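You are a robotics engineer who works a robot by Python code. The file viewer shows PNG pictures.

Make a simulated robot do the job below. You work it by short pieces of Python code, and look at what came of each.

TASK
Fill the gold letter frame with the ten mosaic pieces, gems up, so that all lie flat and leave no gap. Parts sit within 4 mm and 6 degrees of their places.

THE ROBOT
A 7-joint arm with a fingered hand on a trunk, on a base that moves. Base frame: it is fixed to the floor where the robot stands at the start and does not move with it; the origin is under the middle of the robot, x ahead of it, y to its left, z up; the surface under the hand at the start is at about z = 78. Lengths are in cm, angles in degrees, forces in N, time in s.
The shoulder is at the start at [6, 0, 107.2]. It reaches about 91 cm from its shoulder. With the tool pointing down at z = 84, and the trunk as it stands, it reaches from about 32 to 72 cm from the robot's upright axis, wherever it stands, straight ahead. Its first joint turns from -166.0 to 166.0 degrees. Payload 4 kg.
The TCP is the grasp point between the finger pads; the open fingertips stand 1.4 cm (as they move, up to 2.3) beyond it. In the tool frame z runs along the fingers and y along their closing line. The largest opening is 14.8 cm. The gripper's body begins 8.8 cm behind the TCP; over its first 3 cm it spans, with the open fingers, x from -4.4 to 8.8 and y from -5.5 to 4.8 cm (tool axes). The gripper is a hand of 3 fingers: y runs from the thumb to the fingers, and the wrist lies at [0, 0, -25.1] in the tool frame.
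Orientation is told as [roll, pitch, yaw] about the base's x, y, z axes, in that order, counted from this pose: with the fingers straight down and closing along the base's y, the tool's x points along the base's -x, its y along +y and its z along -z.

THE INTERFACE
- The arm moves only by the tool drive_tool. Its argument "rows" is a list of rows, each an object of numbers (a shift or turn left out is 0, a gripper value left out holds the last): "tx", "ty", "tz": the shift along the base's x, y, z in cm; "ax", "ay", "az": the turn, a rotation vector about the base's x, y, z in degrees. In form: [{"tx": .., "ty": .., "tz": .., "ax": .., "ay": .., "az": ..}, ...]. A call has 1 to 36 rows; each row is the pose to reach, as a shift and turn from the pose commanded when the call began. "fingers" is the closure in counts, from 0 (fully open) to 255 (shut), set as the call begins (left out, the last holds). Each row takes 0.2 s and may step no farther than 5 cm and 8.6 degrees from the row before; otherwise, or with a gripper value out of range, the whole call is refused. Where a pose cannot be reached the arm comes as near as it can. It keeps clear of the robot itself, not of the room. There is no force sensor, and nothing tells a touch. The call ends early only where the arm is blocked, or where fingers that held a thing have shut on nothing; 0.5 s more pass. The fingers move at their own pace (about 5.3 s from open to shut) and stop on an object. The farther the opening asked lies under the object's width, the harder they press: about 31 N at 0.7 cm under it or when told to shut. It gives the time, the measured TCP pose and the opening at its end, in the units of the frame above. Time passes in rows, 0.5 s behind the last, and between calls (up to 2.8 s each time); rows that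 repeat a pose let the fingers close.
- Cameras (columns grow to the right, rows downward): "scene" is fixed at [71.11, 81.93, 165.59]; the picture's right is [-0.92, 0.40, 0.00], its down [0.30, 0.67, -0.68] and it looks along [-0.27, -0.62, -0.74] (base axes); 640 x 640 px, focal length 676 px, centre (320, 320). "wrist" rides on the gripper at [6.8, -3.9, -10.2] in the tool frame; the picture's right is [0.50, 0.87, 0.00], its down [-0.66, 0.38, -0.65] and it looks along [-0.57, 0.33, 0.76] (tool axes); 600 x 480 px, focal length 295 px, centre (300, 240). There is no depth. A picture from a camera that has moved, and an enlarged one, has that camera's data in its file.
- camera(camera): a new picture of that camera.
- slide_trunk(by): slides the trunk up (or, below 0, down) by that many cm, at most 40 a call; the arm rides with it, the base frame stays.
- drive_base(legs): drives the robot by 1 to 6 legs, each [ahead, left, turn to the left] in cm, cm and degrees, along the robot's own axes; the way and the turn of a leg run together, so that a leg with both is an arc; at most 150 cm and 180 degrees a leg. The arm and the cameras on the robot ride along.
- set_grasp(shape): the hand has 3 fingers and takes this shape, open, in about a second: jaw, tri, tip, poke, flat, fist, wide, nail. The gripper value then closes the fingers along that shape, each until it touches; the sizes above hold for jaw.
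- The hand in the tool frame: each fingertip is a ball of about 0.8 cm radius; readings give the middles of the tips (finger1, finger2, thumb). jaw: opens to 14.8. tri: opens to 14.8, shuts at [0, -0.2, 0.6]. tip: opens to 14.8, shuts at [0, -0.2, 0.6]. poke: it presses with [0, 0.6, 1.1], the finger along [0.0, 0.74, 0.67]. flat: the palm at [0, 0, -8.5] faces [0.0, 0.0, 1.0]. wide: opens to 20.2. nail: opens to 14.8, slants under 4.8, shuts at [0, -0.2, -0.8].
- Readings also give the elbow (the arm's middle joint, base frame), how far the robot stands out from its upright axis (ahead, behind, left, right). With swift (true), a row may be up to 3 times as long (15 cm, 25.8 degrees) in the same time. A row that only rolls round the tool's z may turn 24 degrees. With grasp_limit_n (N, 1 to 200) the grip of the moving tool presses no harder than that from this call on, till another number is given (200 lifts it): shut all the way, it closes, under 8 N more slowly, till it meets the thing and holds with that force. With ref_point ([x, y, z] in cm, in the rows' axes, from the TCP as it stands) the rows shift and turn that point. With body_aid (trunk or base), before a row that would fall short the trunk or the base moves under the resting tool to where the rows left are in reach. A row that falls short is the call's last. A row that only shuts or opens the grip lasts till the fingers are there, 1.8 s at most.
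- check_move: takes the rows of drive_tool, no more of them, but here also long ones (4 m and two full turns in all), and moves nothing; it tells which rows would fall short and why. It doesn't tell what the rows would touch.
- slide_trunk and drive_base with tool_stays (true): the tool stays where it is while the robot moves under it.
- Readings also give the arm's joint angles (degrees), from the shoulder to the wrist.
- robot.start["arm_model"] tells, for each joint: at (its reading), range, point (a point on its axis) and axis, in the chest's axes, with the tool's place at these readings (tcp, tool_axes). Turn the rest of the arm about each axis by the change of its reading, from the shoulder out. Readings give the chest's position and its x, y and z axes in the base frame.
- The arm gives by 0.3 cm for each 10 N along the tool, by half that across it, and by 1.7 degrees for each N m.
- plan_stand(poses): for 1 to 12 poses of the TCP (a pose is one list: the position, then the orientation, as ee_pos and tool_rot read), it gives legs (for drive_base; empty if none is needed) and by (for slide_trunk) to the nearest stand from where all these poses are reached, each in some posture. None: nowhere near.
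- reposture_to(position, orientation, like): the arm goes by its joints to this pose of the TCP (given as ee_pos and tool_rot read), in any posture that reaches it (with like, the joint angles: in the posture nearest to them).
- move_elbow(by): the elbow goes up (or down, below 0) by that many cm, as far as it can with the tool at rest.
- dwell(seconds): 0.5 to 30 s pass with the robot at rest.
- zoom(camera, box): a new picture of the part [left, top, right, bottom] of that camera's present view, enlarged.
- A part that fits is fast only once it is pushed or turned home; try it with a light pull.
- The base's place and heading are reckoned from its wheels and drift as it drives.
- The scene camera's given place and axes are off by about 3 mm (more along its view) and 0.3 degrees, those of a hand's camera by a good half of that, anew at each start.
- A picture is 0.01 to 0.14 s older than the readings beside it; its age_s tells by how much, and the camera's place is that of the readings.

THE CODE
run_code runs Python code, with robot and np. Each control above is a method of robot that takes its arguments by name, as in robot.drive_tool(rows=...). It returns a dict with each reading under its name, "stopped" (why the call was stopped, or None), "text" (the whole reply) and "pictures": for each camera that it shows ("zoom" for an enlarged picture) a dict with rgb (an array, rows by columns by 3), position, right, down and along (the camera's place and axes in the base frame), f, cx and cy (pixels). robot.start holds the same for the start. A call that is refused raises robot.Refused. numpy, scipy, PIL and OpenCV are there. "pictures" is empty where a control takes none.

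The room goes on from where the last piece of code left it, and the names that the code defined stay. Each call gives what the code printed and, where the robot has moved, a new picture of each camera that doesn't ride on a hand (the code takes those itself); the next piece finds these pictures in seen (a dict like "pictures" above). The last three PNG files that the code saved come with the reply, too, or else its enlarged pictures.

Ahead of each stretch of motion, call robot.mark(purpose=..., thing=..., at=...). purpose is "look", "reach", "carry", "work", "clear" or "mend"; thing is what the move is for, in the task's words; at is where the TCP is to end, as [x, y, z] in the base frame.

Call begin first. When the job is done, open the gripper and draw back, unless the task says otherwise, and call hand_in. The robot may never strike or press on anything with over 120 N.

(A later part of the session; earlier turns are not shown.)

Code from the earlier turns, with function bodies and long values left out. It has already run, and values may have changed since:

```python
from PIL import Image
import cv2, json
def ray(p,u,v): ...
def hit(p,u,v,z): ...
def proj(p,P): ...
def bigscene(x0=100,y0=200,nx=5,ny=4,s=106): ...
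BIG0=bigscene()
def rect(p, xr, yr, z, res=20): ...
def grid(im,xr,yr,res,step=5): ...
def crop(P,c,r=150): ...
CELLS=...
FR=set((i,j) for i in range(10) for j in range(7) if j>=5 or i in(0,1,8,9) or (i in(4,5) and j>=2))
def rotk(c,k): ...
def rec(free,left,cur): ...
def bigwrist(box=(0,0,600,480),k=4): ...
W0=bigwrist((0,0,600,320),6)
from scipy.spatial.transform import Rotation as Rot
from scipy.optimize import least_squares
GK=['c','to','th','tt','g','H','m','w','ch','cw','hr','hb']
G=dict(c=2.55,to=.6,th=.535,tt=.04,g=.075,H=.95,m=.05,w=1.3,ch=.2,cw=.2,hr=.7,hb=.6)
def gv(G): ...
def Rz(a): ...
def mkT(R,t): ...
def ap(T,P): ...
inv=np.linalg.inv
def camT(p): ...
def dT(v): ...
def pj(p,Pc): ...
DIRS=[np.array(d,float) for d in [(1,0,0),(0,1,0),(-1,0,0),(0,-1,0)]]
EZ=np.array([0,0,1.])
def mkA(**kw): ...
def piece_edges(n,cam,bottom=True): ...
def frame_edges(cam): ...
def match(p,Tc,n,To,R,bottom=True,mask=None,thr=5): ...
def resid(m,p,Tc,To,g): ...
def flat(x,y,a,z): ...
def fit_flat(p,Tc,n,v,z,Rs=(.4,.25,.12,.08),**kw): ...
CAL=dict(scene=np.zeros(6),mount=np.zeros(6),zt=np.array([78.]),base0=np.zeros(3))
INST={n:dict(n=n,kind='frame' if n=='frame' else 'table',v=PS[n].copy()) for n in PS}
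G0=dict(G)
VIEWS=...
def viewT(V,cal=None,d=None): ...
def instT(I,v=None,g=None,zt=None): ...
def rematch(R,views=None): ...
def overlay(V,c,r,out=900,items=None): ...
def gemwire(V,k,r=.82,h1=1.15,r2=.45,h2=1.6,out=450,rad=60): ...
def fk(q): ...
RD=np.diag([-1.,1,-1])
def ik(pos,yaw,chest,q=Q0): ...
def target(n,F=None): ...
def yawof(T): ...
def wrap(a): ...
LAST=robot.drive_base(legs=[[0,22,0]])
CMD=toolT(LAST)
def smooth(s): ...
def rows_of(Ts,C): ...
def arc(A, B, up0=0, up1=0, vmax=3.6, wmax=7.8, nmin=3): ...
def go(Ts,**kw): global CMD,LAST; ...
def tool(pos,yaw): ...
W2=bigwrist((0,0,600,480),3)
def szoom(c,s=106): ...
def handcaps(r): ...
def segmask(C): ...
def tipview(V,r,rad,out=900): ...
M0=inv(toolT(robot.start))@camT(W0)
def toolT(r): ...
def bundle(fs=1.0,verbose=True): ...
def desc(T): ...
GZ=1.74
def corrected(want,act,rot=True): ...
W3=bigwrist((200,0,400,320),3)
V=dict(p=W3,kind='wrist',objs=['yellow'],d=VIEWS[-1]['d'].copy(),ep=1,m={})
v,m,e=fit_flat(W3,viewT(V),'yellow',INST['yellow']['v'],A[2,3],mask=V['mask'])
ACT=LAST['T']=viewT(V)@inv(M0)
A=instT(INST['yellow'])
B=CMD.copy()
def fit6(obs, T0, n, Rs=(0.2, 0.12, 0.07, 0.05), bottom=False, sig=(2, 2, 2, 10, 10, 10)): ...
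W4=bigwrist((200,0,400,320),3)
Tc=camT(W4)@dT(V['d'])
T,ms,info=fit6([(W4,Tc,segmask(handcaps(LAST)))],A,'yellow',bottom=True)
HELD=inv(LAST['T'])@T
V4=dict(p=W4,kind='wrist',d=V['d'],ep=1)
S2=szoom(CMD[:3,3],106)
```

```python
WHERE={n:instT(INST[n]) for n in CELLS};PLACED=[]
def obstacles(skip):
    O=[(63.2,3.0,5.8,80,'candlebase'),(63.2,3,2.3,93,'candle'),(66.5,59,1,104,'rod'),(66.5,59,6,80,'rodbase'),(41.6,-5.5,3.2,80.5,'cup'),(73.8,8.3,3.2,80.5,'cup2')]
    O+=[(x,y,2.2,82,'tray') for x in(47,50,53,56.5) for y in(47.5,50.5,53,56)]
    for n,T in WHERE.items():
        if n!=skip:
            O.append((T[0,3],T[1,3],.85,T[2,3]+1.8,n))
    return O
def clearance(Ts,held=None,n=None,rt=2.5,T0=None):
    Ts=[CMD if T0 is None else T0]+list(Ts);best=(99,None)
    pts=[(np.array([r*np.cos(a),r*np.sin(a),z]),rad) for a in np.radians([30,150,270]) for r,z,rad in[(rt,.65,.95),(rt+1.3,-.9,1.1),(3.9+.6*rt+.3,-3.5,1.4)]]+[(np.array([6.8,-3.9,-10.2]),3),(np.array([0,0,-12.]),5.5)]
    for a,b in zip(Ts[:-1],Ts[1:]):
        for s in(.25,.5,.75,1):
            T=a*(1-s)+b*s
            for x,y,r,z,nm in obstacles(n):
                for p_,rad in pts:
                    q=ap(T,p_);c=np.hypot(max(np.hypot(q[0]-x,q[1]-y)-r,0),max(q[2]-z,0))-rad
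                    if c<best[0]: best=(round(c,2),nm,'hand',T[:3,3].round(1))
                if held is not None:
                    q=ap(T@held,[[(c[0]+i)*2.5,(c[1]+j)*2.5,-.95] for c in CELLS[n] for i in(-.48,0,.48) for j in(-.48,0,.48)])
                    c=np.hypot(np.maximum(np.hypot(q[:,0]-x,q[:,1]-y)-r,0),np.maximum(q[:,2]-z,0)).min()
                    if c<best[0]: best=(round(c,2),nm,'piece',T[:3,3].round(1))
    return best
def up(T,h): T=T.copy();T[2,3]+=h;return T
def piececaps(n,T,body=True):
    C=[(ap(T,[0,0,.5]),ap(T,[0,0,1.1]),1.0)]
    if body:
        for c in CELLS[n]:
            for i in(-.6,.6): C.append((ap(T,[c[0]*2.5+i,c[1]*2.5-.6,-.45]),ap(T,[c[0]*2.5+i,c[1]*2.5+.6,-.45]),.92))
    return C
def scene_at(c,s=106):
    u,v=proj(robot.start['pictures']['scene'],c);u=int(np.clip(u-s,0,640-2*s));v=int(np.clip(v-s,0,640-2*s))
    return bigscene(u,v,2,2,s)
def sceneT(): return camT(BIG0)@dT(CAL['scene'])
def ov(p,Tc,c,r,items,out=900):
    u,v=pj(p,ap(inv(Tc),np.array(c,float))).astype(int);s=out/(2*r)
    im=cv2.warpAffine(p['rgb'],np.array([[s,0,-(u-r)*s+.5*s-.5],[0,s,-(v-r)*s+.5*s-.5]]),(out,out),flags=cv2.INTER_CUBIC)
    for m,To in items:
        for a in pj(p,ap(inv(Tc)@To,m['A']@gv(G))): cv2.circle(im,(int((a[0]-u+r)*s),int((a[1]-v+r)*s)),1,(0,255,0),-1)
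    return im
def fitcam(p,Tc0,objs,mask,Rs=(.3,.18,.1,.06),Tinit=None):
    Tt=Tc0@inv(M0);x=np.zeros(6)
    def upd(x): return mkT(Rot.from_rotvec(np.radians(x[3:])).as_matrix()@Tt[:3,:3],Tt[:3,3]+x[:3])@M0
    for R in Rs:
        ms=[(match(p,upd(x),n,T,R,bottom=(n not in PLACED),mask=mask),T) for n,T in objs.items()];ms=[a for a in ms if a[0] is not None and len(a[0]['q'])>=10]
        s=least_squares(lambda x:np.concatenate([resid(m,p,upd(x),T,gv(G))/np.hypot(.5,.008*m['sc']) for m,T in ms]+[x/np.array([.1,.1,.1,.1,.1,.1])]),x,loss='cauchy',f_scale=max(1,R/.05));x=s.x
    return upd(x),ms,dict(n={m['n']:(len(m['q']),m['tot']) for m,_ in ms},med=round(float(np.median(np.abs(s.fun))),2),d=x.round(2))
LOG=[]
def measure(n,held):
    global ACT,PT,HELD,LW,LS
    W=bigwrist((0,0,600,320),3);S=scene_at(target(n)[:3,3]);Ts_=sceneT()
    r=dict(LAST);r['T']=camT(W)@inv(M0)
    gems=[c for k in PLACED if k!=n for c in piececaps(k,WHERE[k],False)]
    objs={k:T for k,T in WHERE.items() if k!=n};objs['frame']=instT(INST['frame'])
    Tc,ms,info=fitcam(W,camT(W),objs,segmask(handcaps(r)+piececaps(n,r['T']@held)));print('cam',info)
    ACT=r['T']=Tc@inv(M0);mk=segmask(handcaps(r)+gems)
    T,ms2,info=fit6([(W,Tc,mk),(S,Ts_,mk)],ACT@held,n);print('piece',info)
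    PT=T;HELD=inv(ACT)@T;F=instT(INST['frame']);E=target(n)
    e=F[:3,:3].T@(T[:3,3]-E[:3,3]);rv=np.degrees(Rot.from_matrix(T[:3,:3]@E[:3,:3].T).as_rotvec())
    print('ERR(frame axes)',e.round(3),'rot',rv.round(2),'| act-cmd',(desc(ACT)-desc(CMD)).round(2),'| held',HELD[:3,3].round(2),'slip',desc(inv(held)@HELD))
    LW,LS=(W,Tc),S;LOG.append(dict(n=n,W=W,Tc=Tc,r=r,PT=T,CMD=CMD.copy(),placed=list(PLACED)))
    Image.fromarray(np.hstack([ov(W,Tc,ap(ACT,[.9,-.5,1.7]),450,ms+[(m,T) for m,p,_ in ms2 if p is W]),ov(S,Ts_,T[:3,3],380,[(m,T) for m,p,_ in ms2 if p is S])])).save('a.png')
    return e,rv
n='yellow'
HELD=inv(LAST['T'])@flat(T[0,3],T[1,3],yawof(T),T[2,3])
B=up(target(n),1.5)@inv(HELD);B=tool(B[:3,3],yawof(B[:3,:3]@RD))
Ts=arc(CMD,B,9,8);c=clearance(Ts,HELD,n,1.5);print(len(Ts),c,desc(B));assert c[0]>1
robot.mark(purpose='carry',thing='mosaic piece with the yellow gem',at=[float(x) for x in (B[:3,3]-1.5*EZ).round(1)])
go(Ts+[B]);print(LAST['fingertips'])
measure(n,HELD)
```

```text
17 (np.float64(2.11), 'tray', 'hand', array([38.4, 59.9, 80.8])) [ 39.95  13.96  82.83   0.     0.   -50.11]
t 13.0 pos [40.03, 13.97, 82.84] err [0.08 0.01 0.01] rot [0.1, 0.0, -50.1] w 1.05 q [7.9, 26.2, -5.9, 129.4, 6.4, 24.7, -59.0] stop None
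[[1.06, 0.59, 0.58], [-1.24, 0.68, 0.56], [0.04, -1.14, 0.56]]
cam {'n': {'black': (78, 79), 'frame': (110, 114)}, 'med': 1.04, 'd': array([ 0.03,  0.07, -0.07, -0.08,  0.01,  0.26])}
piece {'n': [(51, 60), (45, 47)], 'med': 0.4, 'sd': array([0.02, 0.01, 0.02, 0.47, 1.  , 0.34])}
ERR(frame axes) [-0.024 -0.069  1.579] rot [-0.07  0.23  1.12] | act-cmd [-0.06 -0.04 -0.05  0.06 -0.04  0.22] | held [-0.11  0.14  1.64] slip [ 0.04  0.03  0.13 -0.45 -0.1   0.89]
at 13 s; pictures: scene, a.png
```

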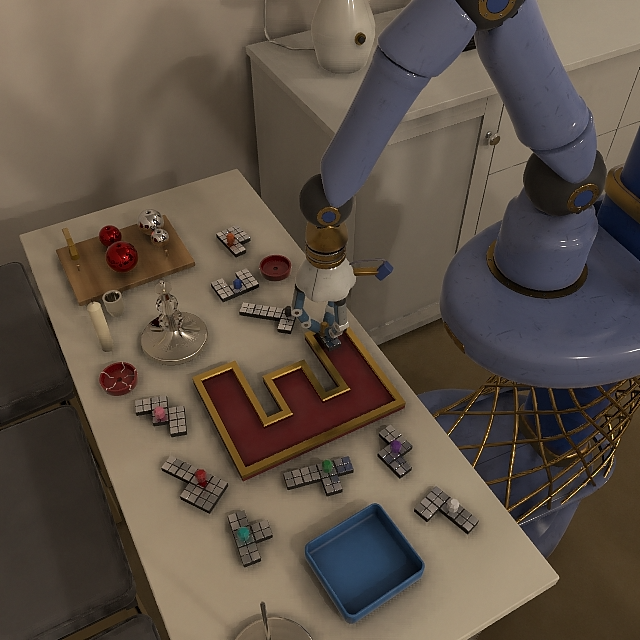

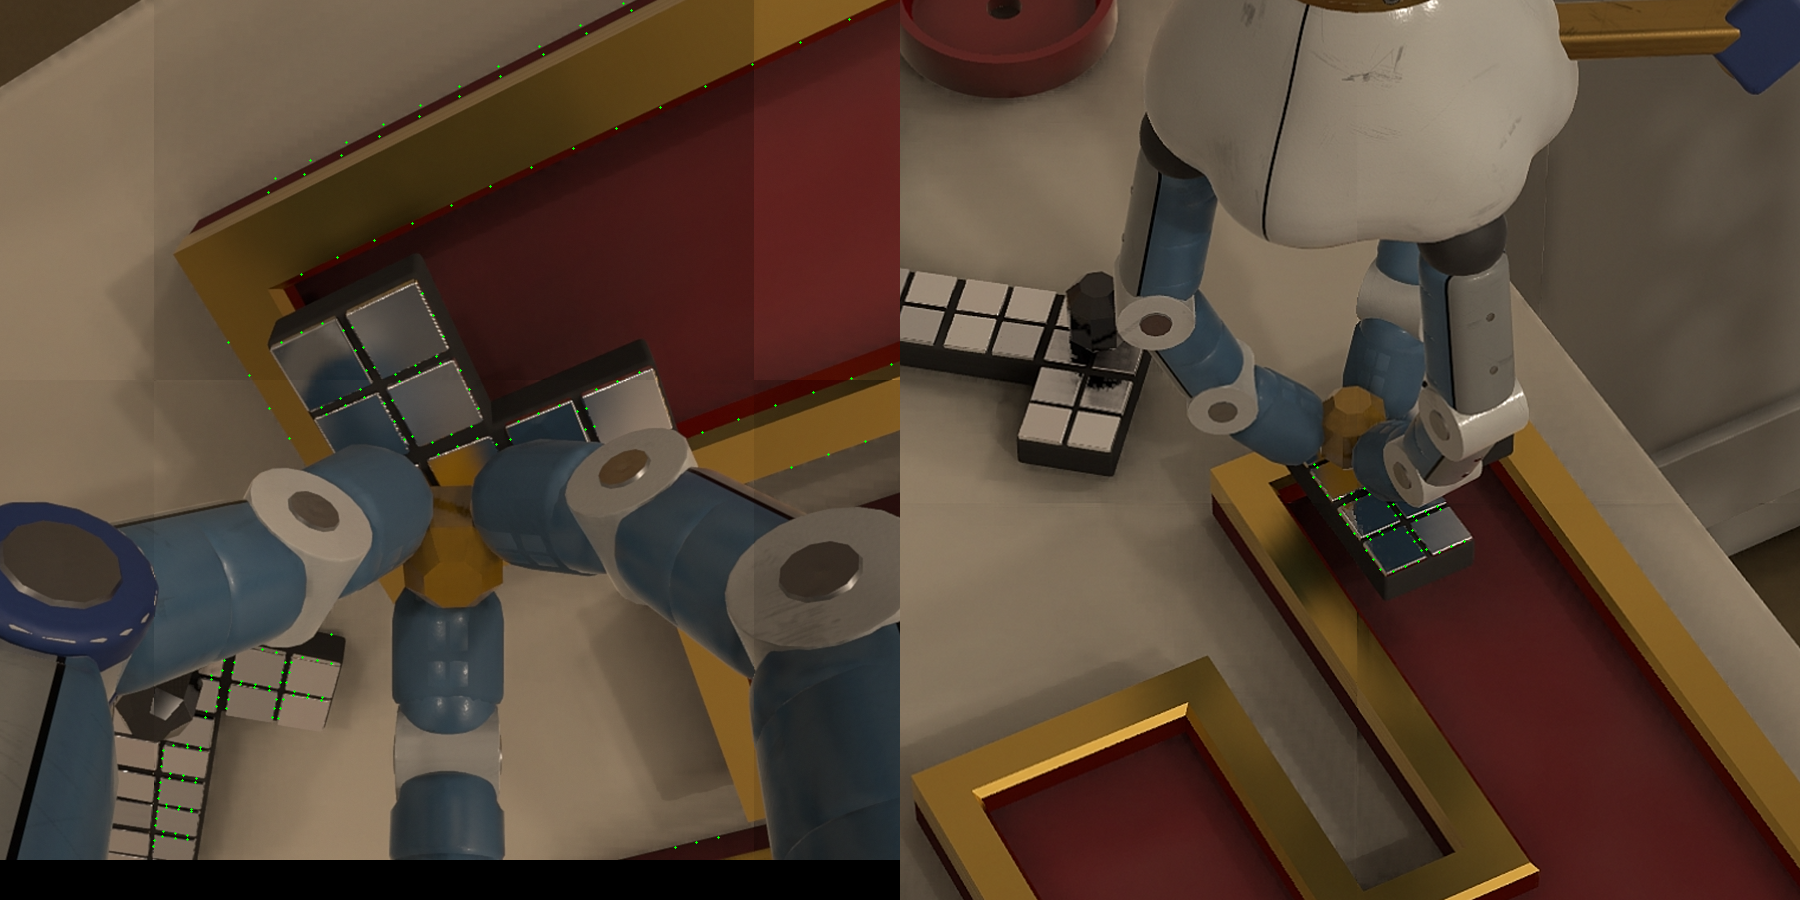

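```python
def addview(Lg,objs):
    V=dict(p=Lg['W'],kind='wrist',objs=objs,ep=1,m={});D=inv(camT(Lg['W']))@Lg['Tc']
    V['d']=np.r_[D[:3,3],np.degrees(Rot.from_matrix(D[:3,:3]).as_rotvec())]
    V['mask']=segmask(handcaps(Lg['r'])+piececaps(Lg['n'],Lg['PT'])+[c for k in Lg['placed'] for c in piececaps(k,WHERE[k])]);VIEWS.append(V);rematch(.08,[V]);return V
V=addview(LOG[-1],['frame','black']);bundle(2,False);rematch(.06);bundle(1)
for V in VIEWS:
    if 'frame' in V['m']:
        m=V['m']['frame'];r=resid(m,V['p'],viewT(V),instT(INST['frame']),gv(G))/m['sc']
        print(V['d'].round(2),{int(t):(int((m['ty']==t).sum()),float(np.median(r[m['ty']==t]).round(3)),float(np.median(np.abs(r[m['ty']==t])).round(3))) for t in set(m['ty'])})
WHERE={k:instT(INST[k]) for k in CELLS};print(desc(instT(INST['frame'])))
_fit6=fit6
def fit6(obs,T0,n,Rs=(.2,.12,.07,.05),bottom=True,sig=(2,2,2,10,10,10)): return _fit6(obs,T0,n,Rs,bottom,sig)
measure(n,HELD)
```

```text
med 0.0068
scene [-0.127  0.102  1.049 -0.06   0.221  0.23 ] +- [0.1   0.059 0.101 0.015 0.058 0.059]
zt [77.878] +- [0.056]
{'c': 2.501, 'to': 0.602, 'th': 0.535, 'tt': 0.021, 'g': 0.077, 'H': 0.936, 'm': 0.081, 'w': 1.201, 'ch': 0.293, 'cw': 0.1, 'hr': 0.804, 'hb': 0.734}
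[0. 0. 0. 0. 0. 0.] {2: (158, -0.003, 0.009), 3: (40, 0.0, 0.001), 4: (88, -0.001, 0.005), 5: (66, -0.003, 0.003), 6: (66, -0.001, 0.003)}
[ 0.   -0.   -0.01  0.02 -0.03  0.  ] {2: (164, 0.004, 0.015), 3: (20, 0.001, 0.001), 4: (112, 0.004, 0.008), 5: (28, 0.007, 0.007), 6: (28, -0.001, 0.002)}
[-0.05 -0.06 -0.05  0.   -0.07 -0.06] {2: (107, -0.003, 0.019), 3: (8, 0.003, 0.003), 4: (52, 0.001, 0.006), 5: (18, 0.002, 0.002), 6: (18, 0.002, 0.005)}
[ 0.06 -0.03 -0.02  0.06 -0.01 -0.19] {2: (36, -0.023, 0.023), 3: (21, -0.001, 0.002), 4: (12, 0.001, 0.008), 5: (19, 0.0, 0.002), 6: (22, 0.007, 0.008)}
[37.57 13.79 79.42  0.    0.    3.67]
cam {'n': {'black': (67, 68), 'frame': (110, 114)}, 'med': 0.54, 'd': array([-0.02,  0.07, -0.01, -0.1 ,  0.18,  0.17])}
piece {'n': [(55, 70), (47, 62)], 'med': 0.43, 'sd': array([0.01, 0.01, 0.02, 0.4 , 0.61, 0.22])}
ERR(frame axes) [-0.034 -0.049  1.613] rot [0.   0.24 1.04] | act-cmd [-0.11 -0.05  0.   -0.08  0.05  0.14] | held [-0.13  0.14  1.67] slip [ 0.01  0.02 -0.03  0.16  0.08 -0.04]
at 13 s; pictures: a.png
```

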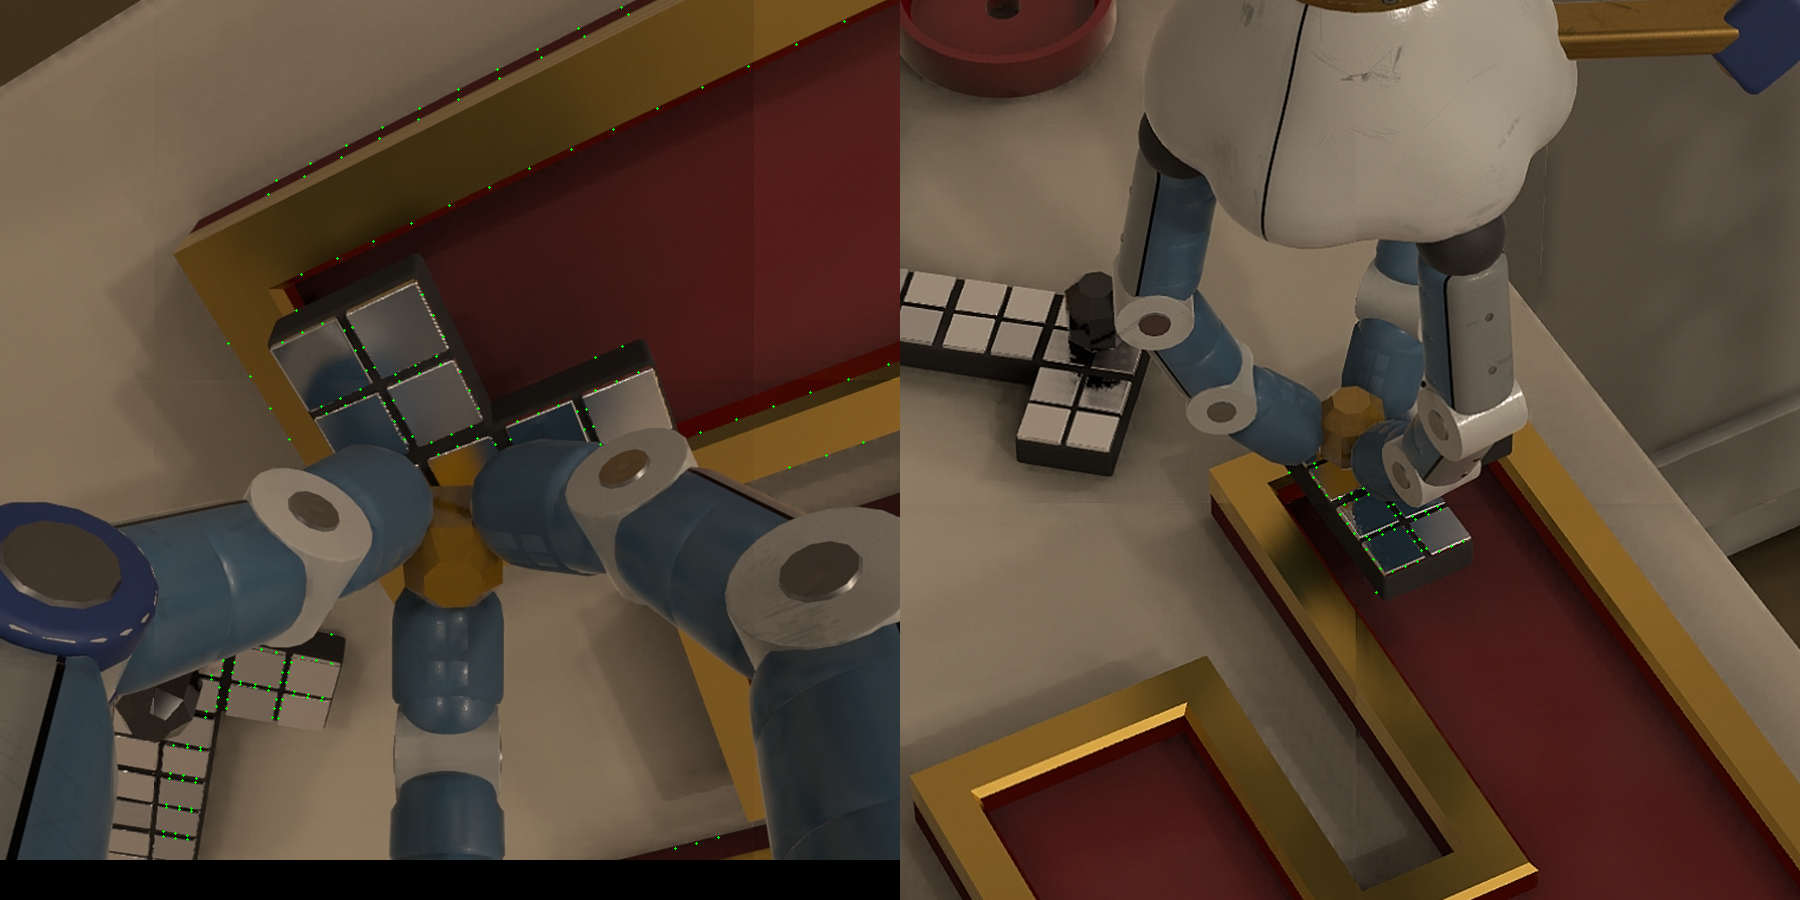

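```python
F=instT(INST['frame']);W,Tc=LW
c=ap(F,[-1.25,-1.25,-.3]);u,v=(pj(W,ap(inv(Tc),c))/3).astype(int)
z=robot.zoom(camera='wrist',box=[int(u-50),int(v-40),int(u+50),int(v+40)])['pictures']['zoom']
def prof(p,Tc,c0,sx,sy,r):
    c=ap(F,[*c0,-.3]);im=ov(p,Tc,c,r,[]);im=np.clip(im*1.7,0,255).astype(np.uint8);u=pj(p,ap(inv(Tc),c)).astype(int);s=450/r
    for o in(-.1,0,.1,.2,.3,.4):
        for zz,col in[(0,(0,255,0)),(-.3,(0,255,255)),(-.8,(255,255,255))]:
            q=(pj(p,ap(inv(Tc)@F,np.array([c0[0]+sx*o,c0[1]+sy*o,zz])))-u+r)*s;cv2.circle(im,(int(q[0]),int(q[1])),4 if o==0 else 2,col,-1)
    return im
Image.fromarray(np.vstack([np.hstack([prof(z,Tc,(-1.25,-1.25),-1,-1,120),prof(W0,viewT(VIEWS[1]),(-1.25,16.25),-1,1,45)]),np.hstack([prof(BIG0,sceneT(),(23.75,-1.25),1,-1,40),prof(BIG0,sceneT(),(18.75,11.25),-1,-1,40)])])).save('a.png')
```

```text
at 13 s; pictures: a.png
```

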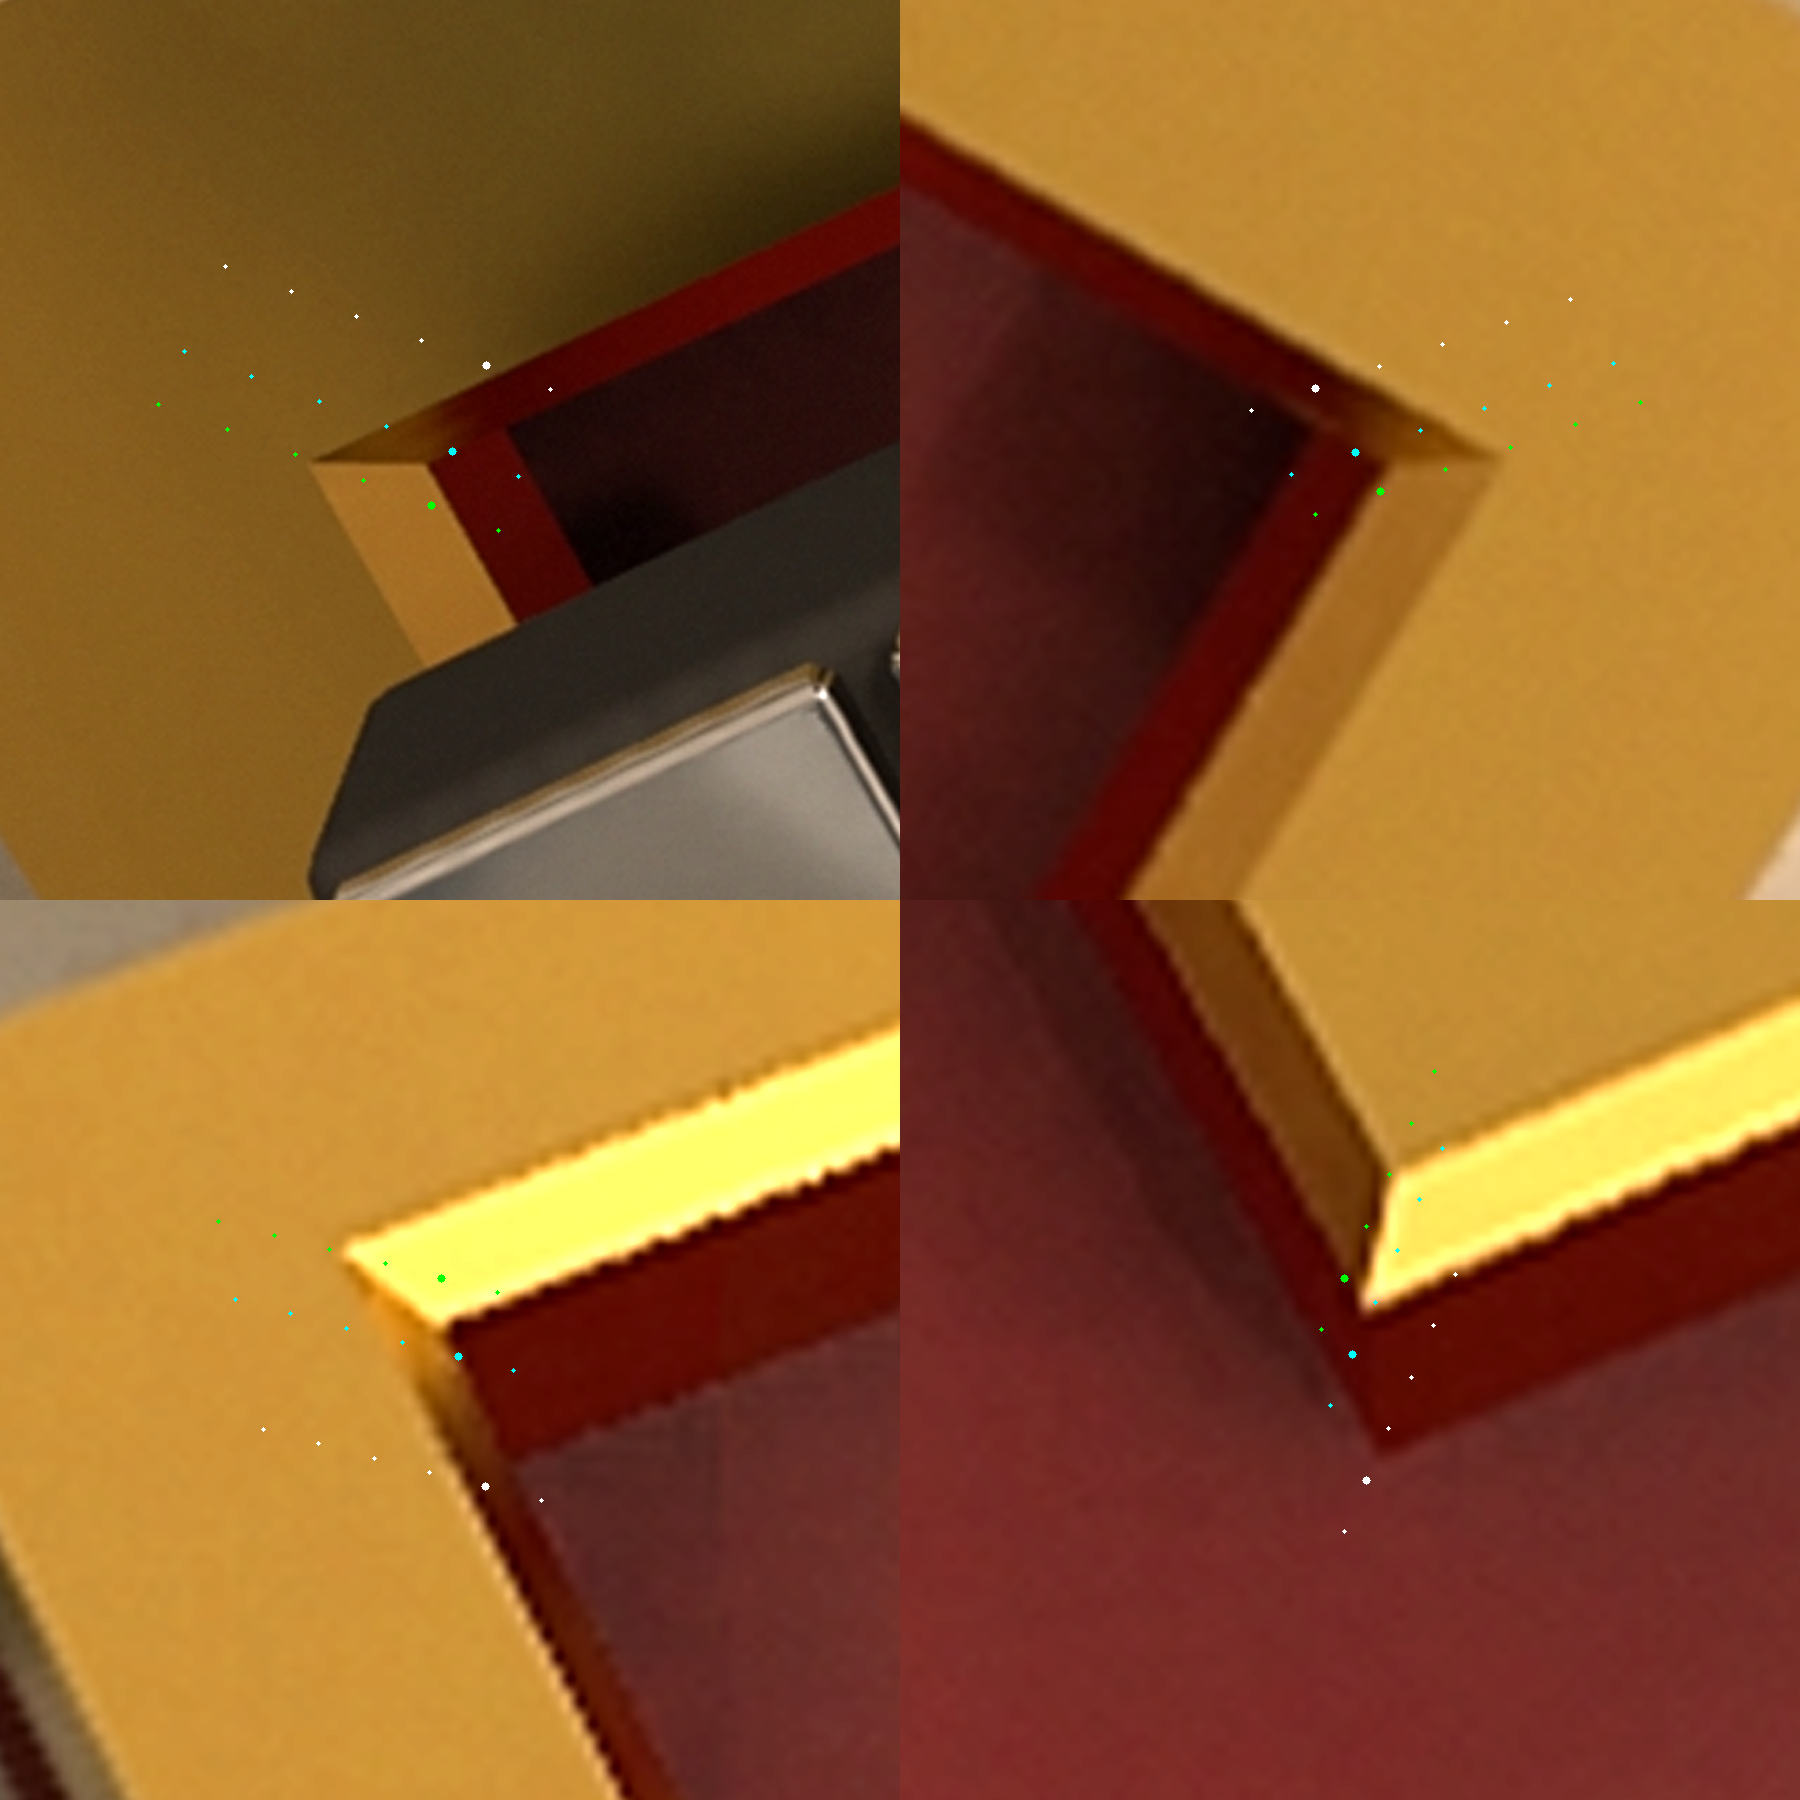

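```python
def frame_edges(cam):
    E=[];g=gv(G)
    for c in FR:
        C=np.array([*c,0.])
        for d in DIRS:
            if (c[0]+d[0],c[1]+d[1]) in FR: continue
            t=np.cross(EZ,d)
            for s in(-.4,-.24,-.08,.08,.24,.4):
                B=C+.5*d+s*t
                A=mkA(c=B,m=d,ch=-EZ); v=cam-A@g; k=v@d/v[2]
                if k>.08: E.append((mkA(c=B,m=d,cw=d),t,d,1,3))
                elif k<-.2: E.append((A,t,d,1,2))
                q=C+d+np.sign(s)*t
                if (q[0],q[1]) in FR: continue
                if k<-.03: E.append((mkA(c=B,w=d),t,-d,2,4))
                elif k>.25:
                    E.append((mkA(c=B,w=d,hr=-EZ),t,-d,1,5))
                    E.append((mkA(c=B,w=d,hr=-EZ,hb=-EZ),t,d,1,6))
    return E
G.update(m=.02,cw=.16,ch=.2);G0.update(m=.02,cw=.16,ch=.2,hr=.78,hb=.76,w=1.2)
rematch(.08);bundle(2,False);rematch(.06);bundle(1)
for V in VIEWS:
    if 'frame' in V['m']:
        m=V['m']['frame'];r=resid(m,V['p'],viewT(V),instT(INST['frame']),gv(G))/m['sc']
        print(V['d'].round(2),{int(t):(int((m['ty']==t).sum()),float(np.median(r[m['ty']==t]).round(3)),float(np.median(np.abs(r[m['ty']==t])).round(3))) for t in set(m['ty'])})
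WHERE={k:instT(INST[k]) for k in CELLS};print(desc(instT(INST['frame'])))
e,rv=measure(n,HELD)
def aim(n,h,bias=(0,0,0),tilt=0.0):
    # commanded pose that brings the held piece to h over its seat
    F=instT(INST['frame']);E=target(n);E[:3,3]+=F[:3,:3]@[bias[0],bias[1],h];E[:3,:3]=Rz(bias[2])@E[:3,:3]
    rv=Rot.from_matrix(E[:3,:3]@PT[:3,:3].T).as_rotvec()*[tilt,tilt,1];R=Rot.from_rotvec(rv).as_matrix()
    want=mkT(R@ACT[:3,:3],E[:3,3]+R@(ACT[:3,3]-PT[:3,3]))
    return corrected(want,ACT)
assert np.abs(e[:2]).max()<.15
B=aim(n,.35,(0,-.03,0))
go([up(B,.95),up(B,.6),up(B,.25),B])
e,rv=measure(n,HELD)
```

```text
med 0.0047
scene [-0.168  0.105  0.978 -0.059  0.233  0.221] +- [0.096 0.058 0.101 0.014 0.056 0.058]
zt [77.869] +- [0.055]
{'c': 2.5, 'to': 0.602, 'th': 0.534, 'tt': 0.021, 'g': 0.073, 'H': 0.933, 'm': 0.036, 'w': 1.199, 'ch': 0.214, 'cw': 0.147, 'hr': 0.818, 'hb': 0.734}
[0. 0. 0. 0. 0. 0.] {2: (148, -0.003, 0.003), 3: (150, -0.002, 0.002), 4: (132, 0.001, 0.002), 5: (100, -0.002, 0.002), 6: (98, -0.001, 0.002)}
[ 0.    0.01 -0.02  0.   -0.03  0.  ] {2: (145, 0.003, 0.003), 3: (114, 0.003, 0.003), 4: (168, -0.001, 0.002), 5: (42, 0.003, 0.004), 6: (42, 0.004, 0.004)}
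[-0.05 -0.07 -0.06 -0.03 -0.06 -0.05] {2: (85, 0.002, 0.002), 3: (87, -0.0, 0.002), 4: (78, 0.0, 0.003), 5: (26, 0.001, 0.002), 6: (27, 0.004, 0.004)}
[ 0.04 -0.04 -0.01  0.02  0.04 -0.14] {2: (27, -0.002, 0.002), 3: (58, -0.001, 0.001), 4: (17, 0.005, 0.005), 5: (28, 0.003, 0.003), 6: (34, 0.004, 0.004)}
[37.58 13.8  79.42  0.    0.    3.68]
cam {'n': {'black': (66, 67), 'frame': (167, 173)}, 'med': 0.28, 'd': array([-0.02,  0.06, -0.02, -0.05,  0.05,  0.14])}
piece {'n': [(57, 70), (47, 62)], 'med': 0.41, 'sd': array([0.01, 0.01, 0.02, 0.4 , 0.58, 0.21])}
ERR(frame axes) [-0.04  -0.062  1.616] rot [ 0.05 -0.02  1.  ] | act-cmd [-0.11 -0.05  0.    0.06  0.01  0.1 ] | held [-0.13  0.14  1.68] slip [ 0.    0.   -0.    0.12 -0.01 -0.  ]
t 14.2 pos [39.95, 13.95, 81.69] err [-0.04 -0.05  0.13] rot [-0.1, 0.0, -51.0] w 1.05 q [8.1, 28.3, -5.6, 129.3, 7.0, 22.7, -58.5] stop None
cam {'n': {'black': (63, 63), 'frame': (144, 160)}, 'med': 0.25, 'd': array([-0.04,  0.04, -0.  , -0.05,  0.06,  0.06])}
piece {'n': [(54, 70), (55, 62)], 'med': 0.41, 'sd': array([0.02, 0.01, 0.02, 0.47, 0.89, 0.31])}
ERR(frame axes) [ 0.001 -0.055  0.377] rot [ 0.21 -0.74  0.18] | act-cmd [-0.11 -0.08  0.01  0.01  0.04  0.15] | held [-0.14  0.15  1.66] slip [0.   0.01 0.02 0.79 0.11 0.14]
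at 14 s; pictures: scene, a.png
```

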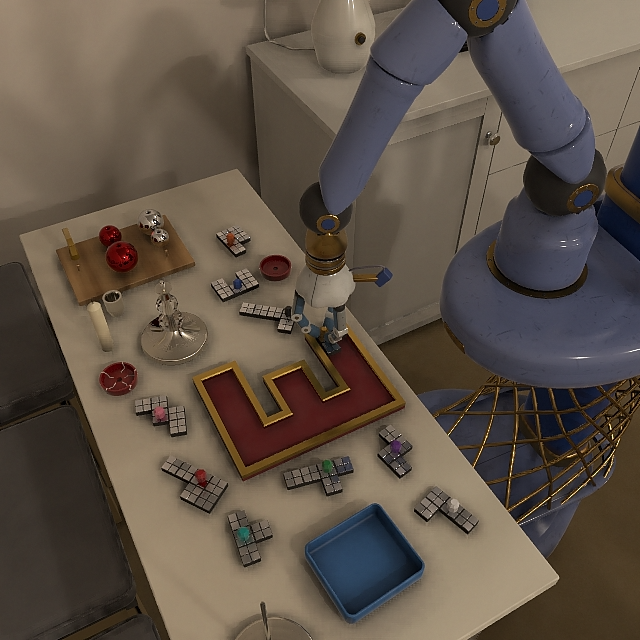

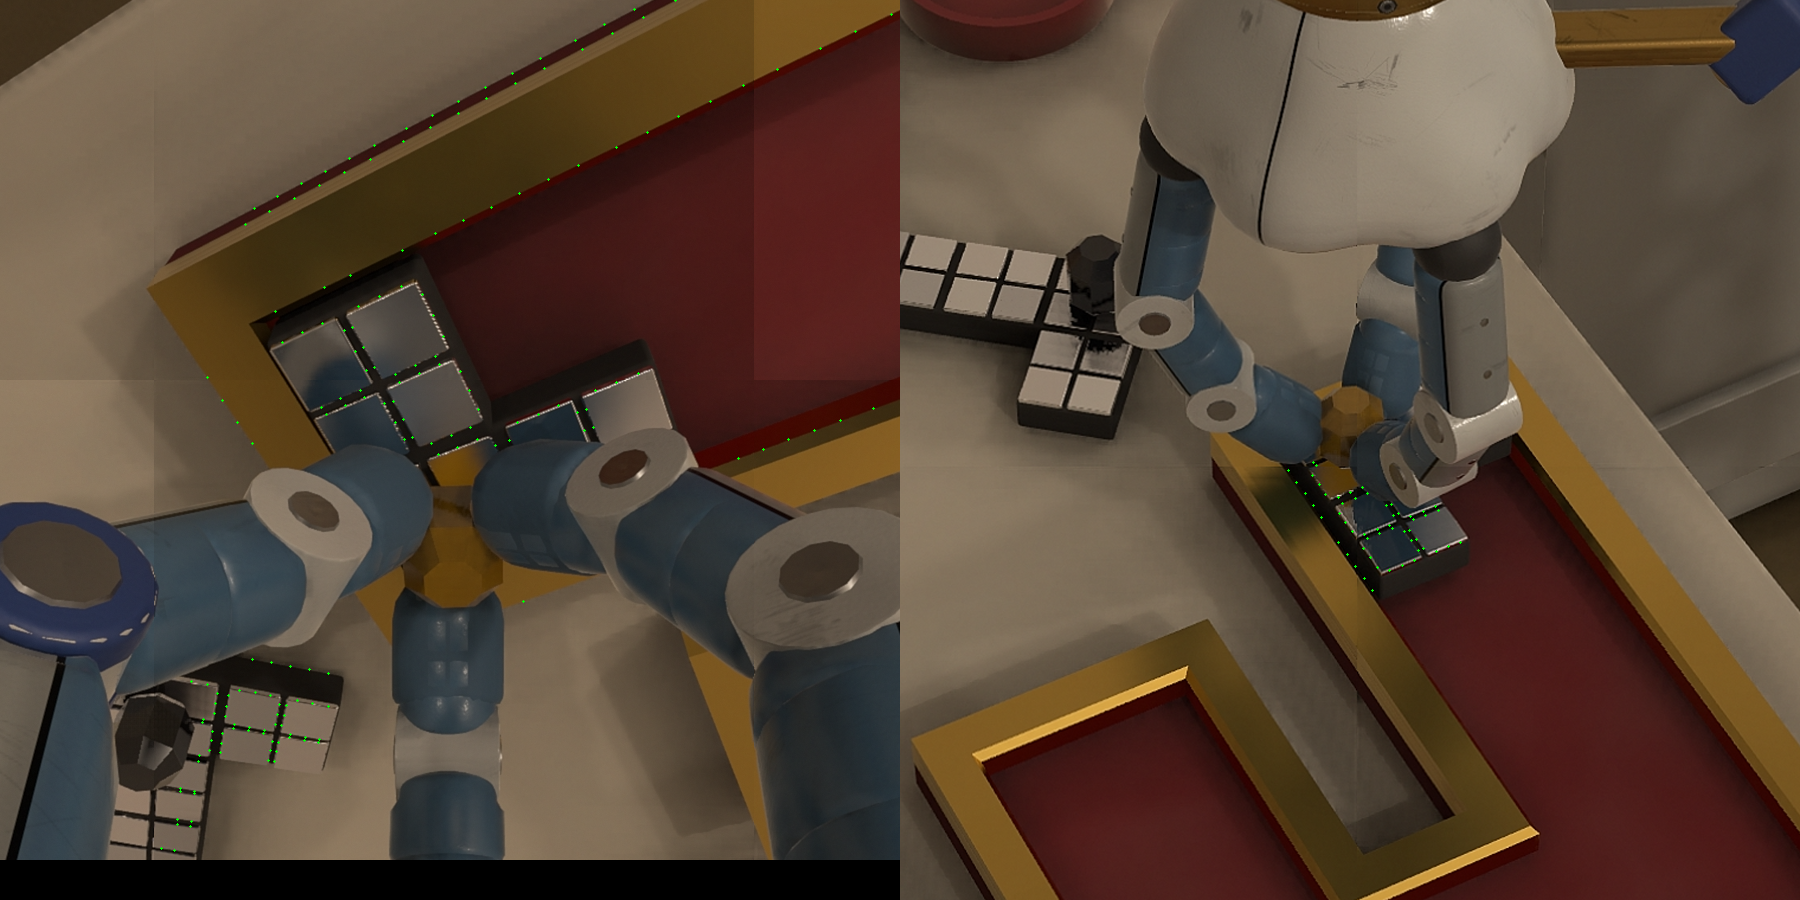

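```python
B=aim(n,.03,(0,-.04,0));go([up(B,.12),B]);e,rv=measure(n,HELD)
assert e[2]<.14
robot.mark(purpose='clear',thing='mosaic piece with the yellow gem',at=[float(x) for x in (CMD[:3,3]+3*EZ).round(1)])
go([CMD.copy()],fingers=195);print(LAST['fingertips'])
e,rv=measure(n,HELD)
```

```text
t 14.7 pos [39.91, 14.01, 81.33] err [-0.07 -0.    0.11] rot [0.0, 0.0, -51.4] w 1.06 q [8.1, 28.8, -5.6, 129.3, 7.2, 22.2, -58.3] stop None
cam {'n': {'black': (67, 68), 'frame': (152, 172)}, 'med': 0.24, 'd': array([-0.01,  0.16,  0.1 , -0.02,  0.01,  0.19])}
piece {'n': [(60, 70), (54, 62)], 'med': 0.41, 'sd': array([0.01, 0.01, 0.02, 0.4 , 0.56, 0.18])}
ERR(frame axes) [-0.035 -0.049  0.051] rot [ 0.08  1.45 -0.33] | act-cmd [-0.11 -0.09  0.04  0.    0.06  0.1 ] | held [-0.12  0.13  1.68] slip [-0.   -0.03 -0.02 -2.17 -0.01 -0.29]
t 16.4 pos [39.9, 14.03, 81.35] err [-0.08  0.02  0.13] rot [0.0, 0.1, -51.5] w 3.6 q [8.2, 28.8, -5.6, 129.3, 7.3, 22.3, -58.3] stop None
[[2.24, 1.24, 0.55], [-2.18, 1.26, 0.47], [0.0, -2.63, 0.52]]
cam {'n': {'black': (88, 90), 'frame': (128, 136)}, 'med': 0.27, 'd': array([-0.01,  0.17,  0.1 , -0.04,  0.02,  0.03])}
piece {'n': [(74, 79), (58, 65)], 'med': 0.5, 'sd': array([0.01, 0.01, 0.01, 0.4 , 0.56, 0.17])}
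ERR(frame axes) [-0.026 -0.046  0.074] rot [-0.16  0.61 -0.08] | act-cmd [-0.12 -0.07  0.06 -0.01  0.08 -0.17] | held [-0.14  0.13  1.67] slip [ 0.02  0.02  0.01  0.84 -0.32  0.52]
at 16 s; pictures: scene, a.png
```

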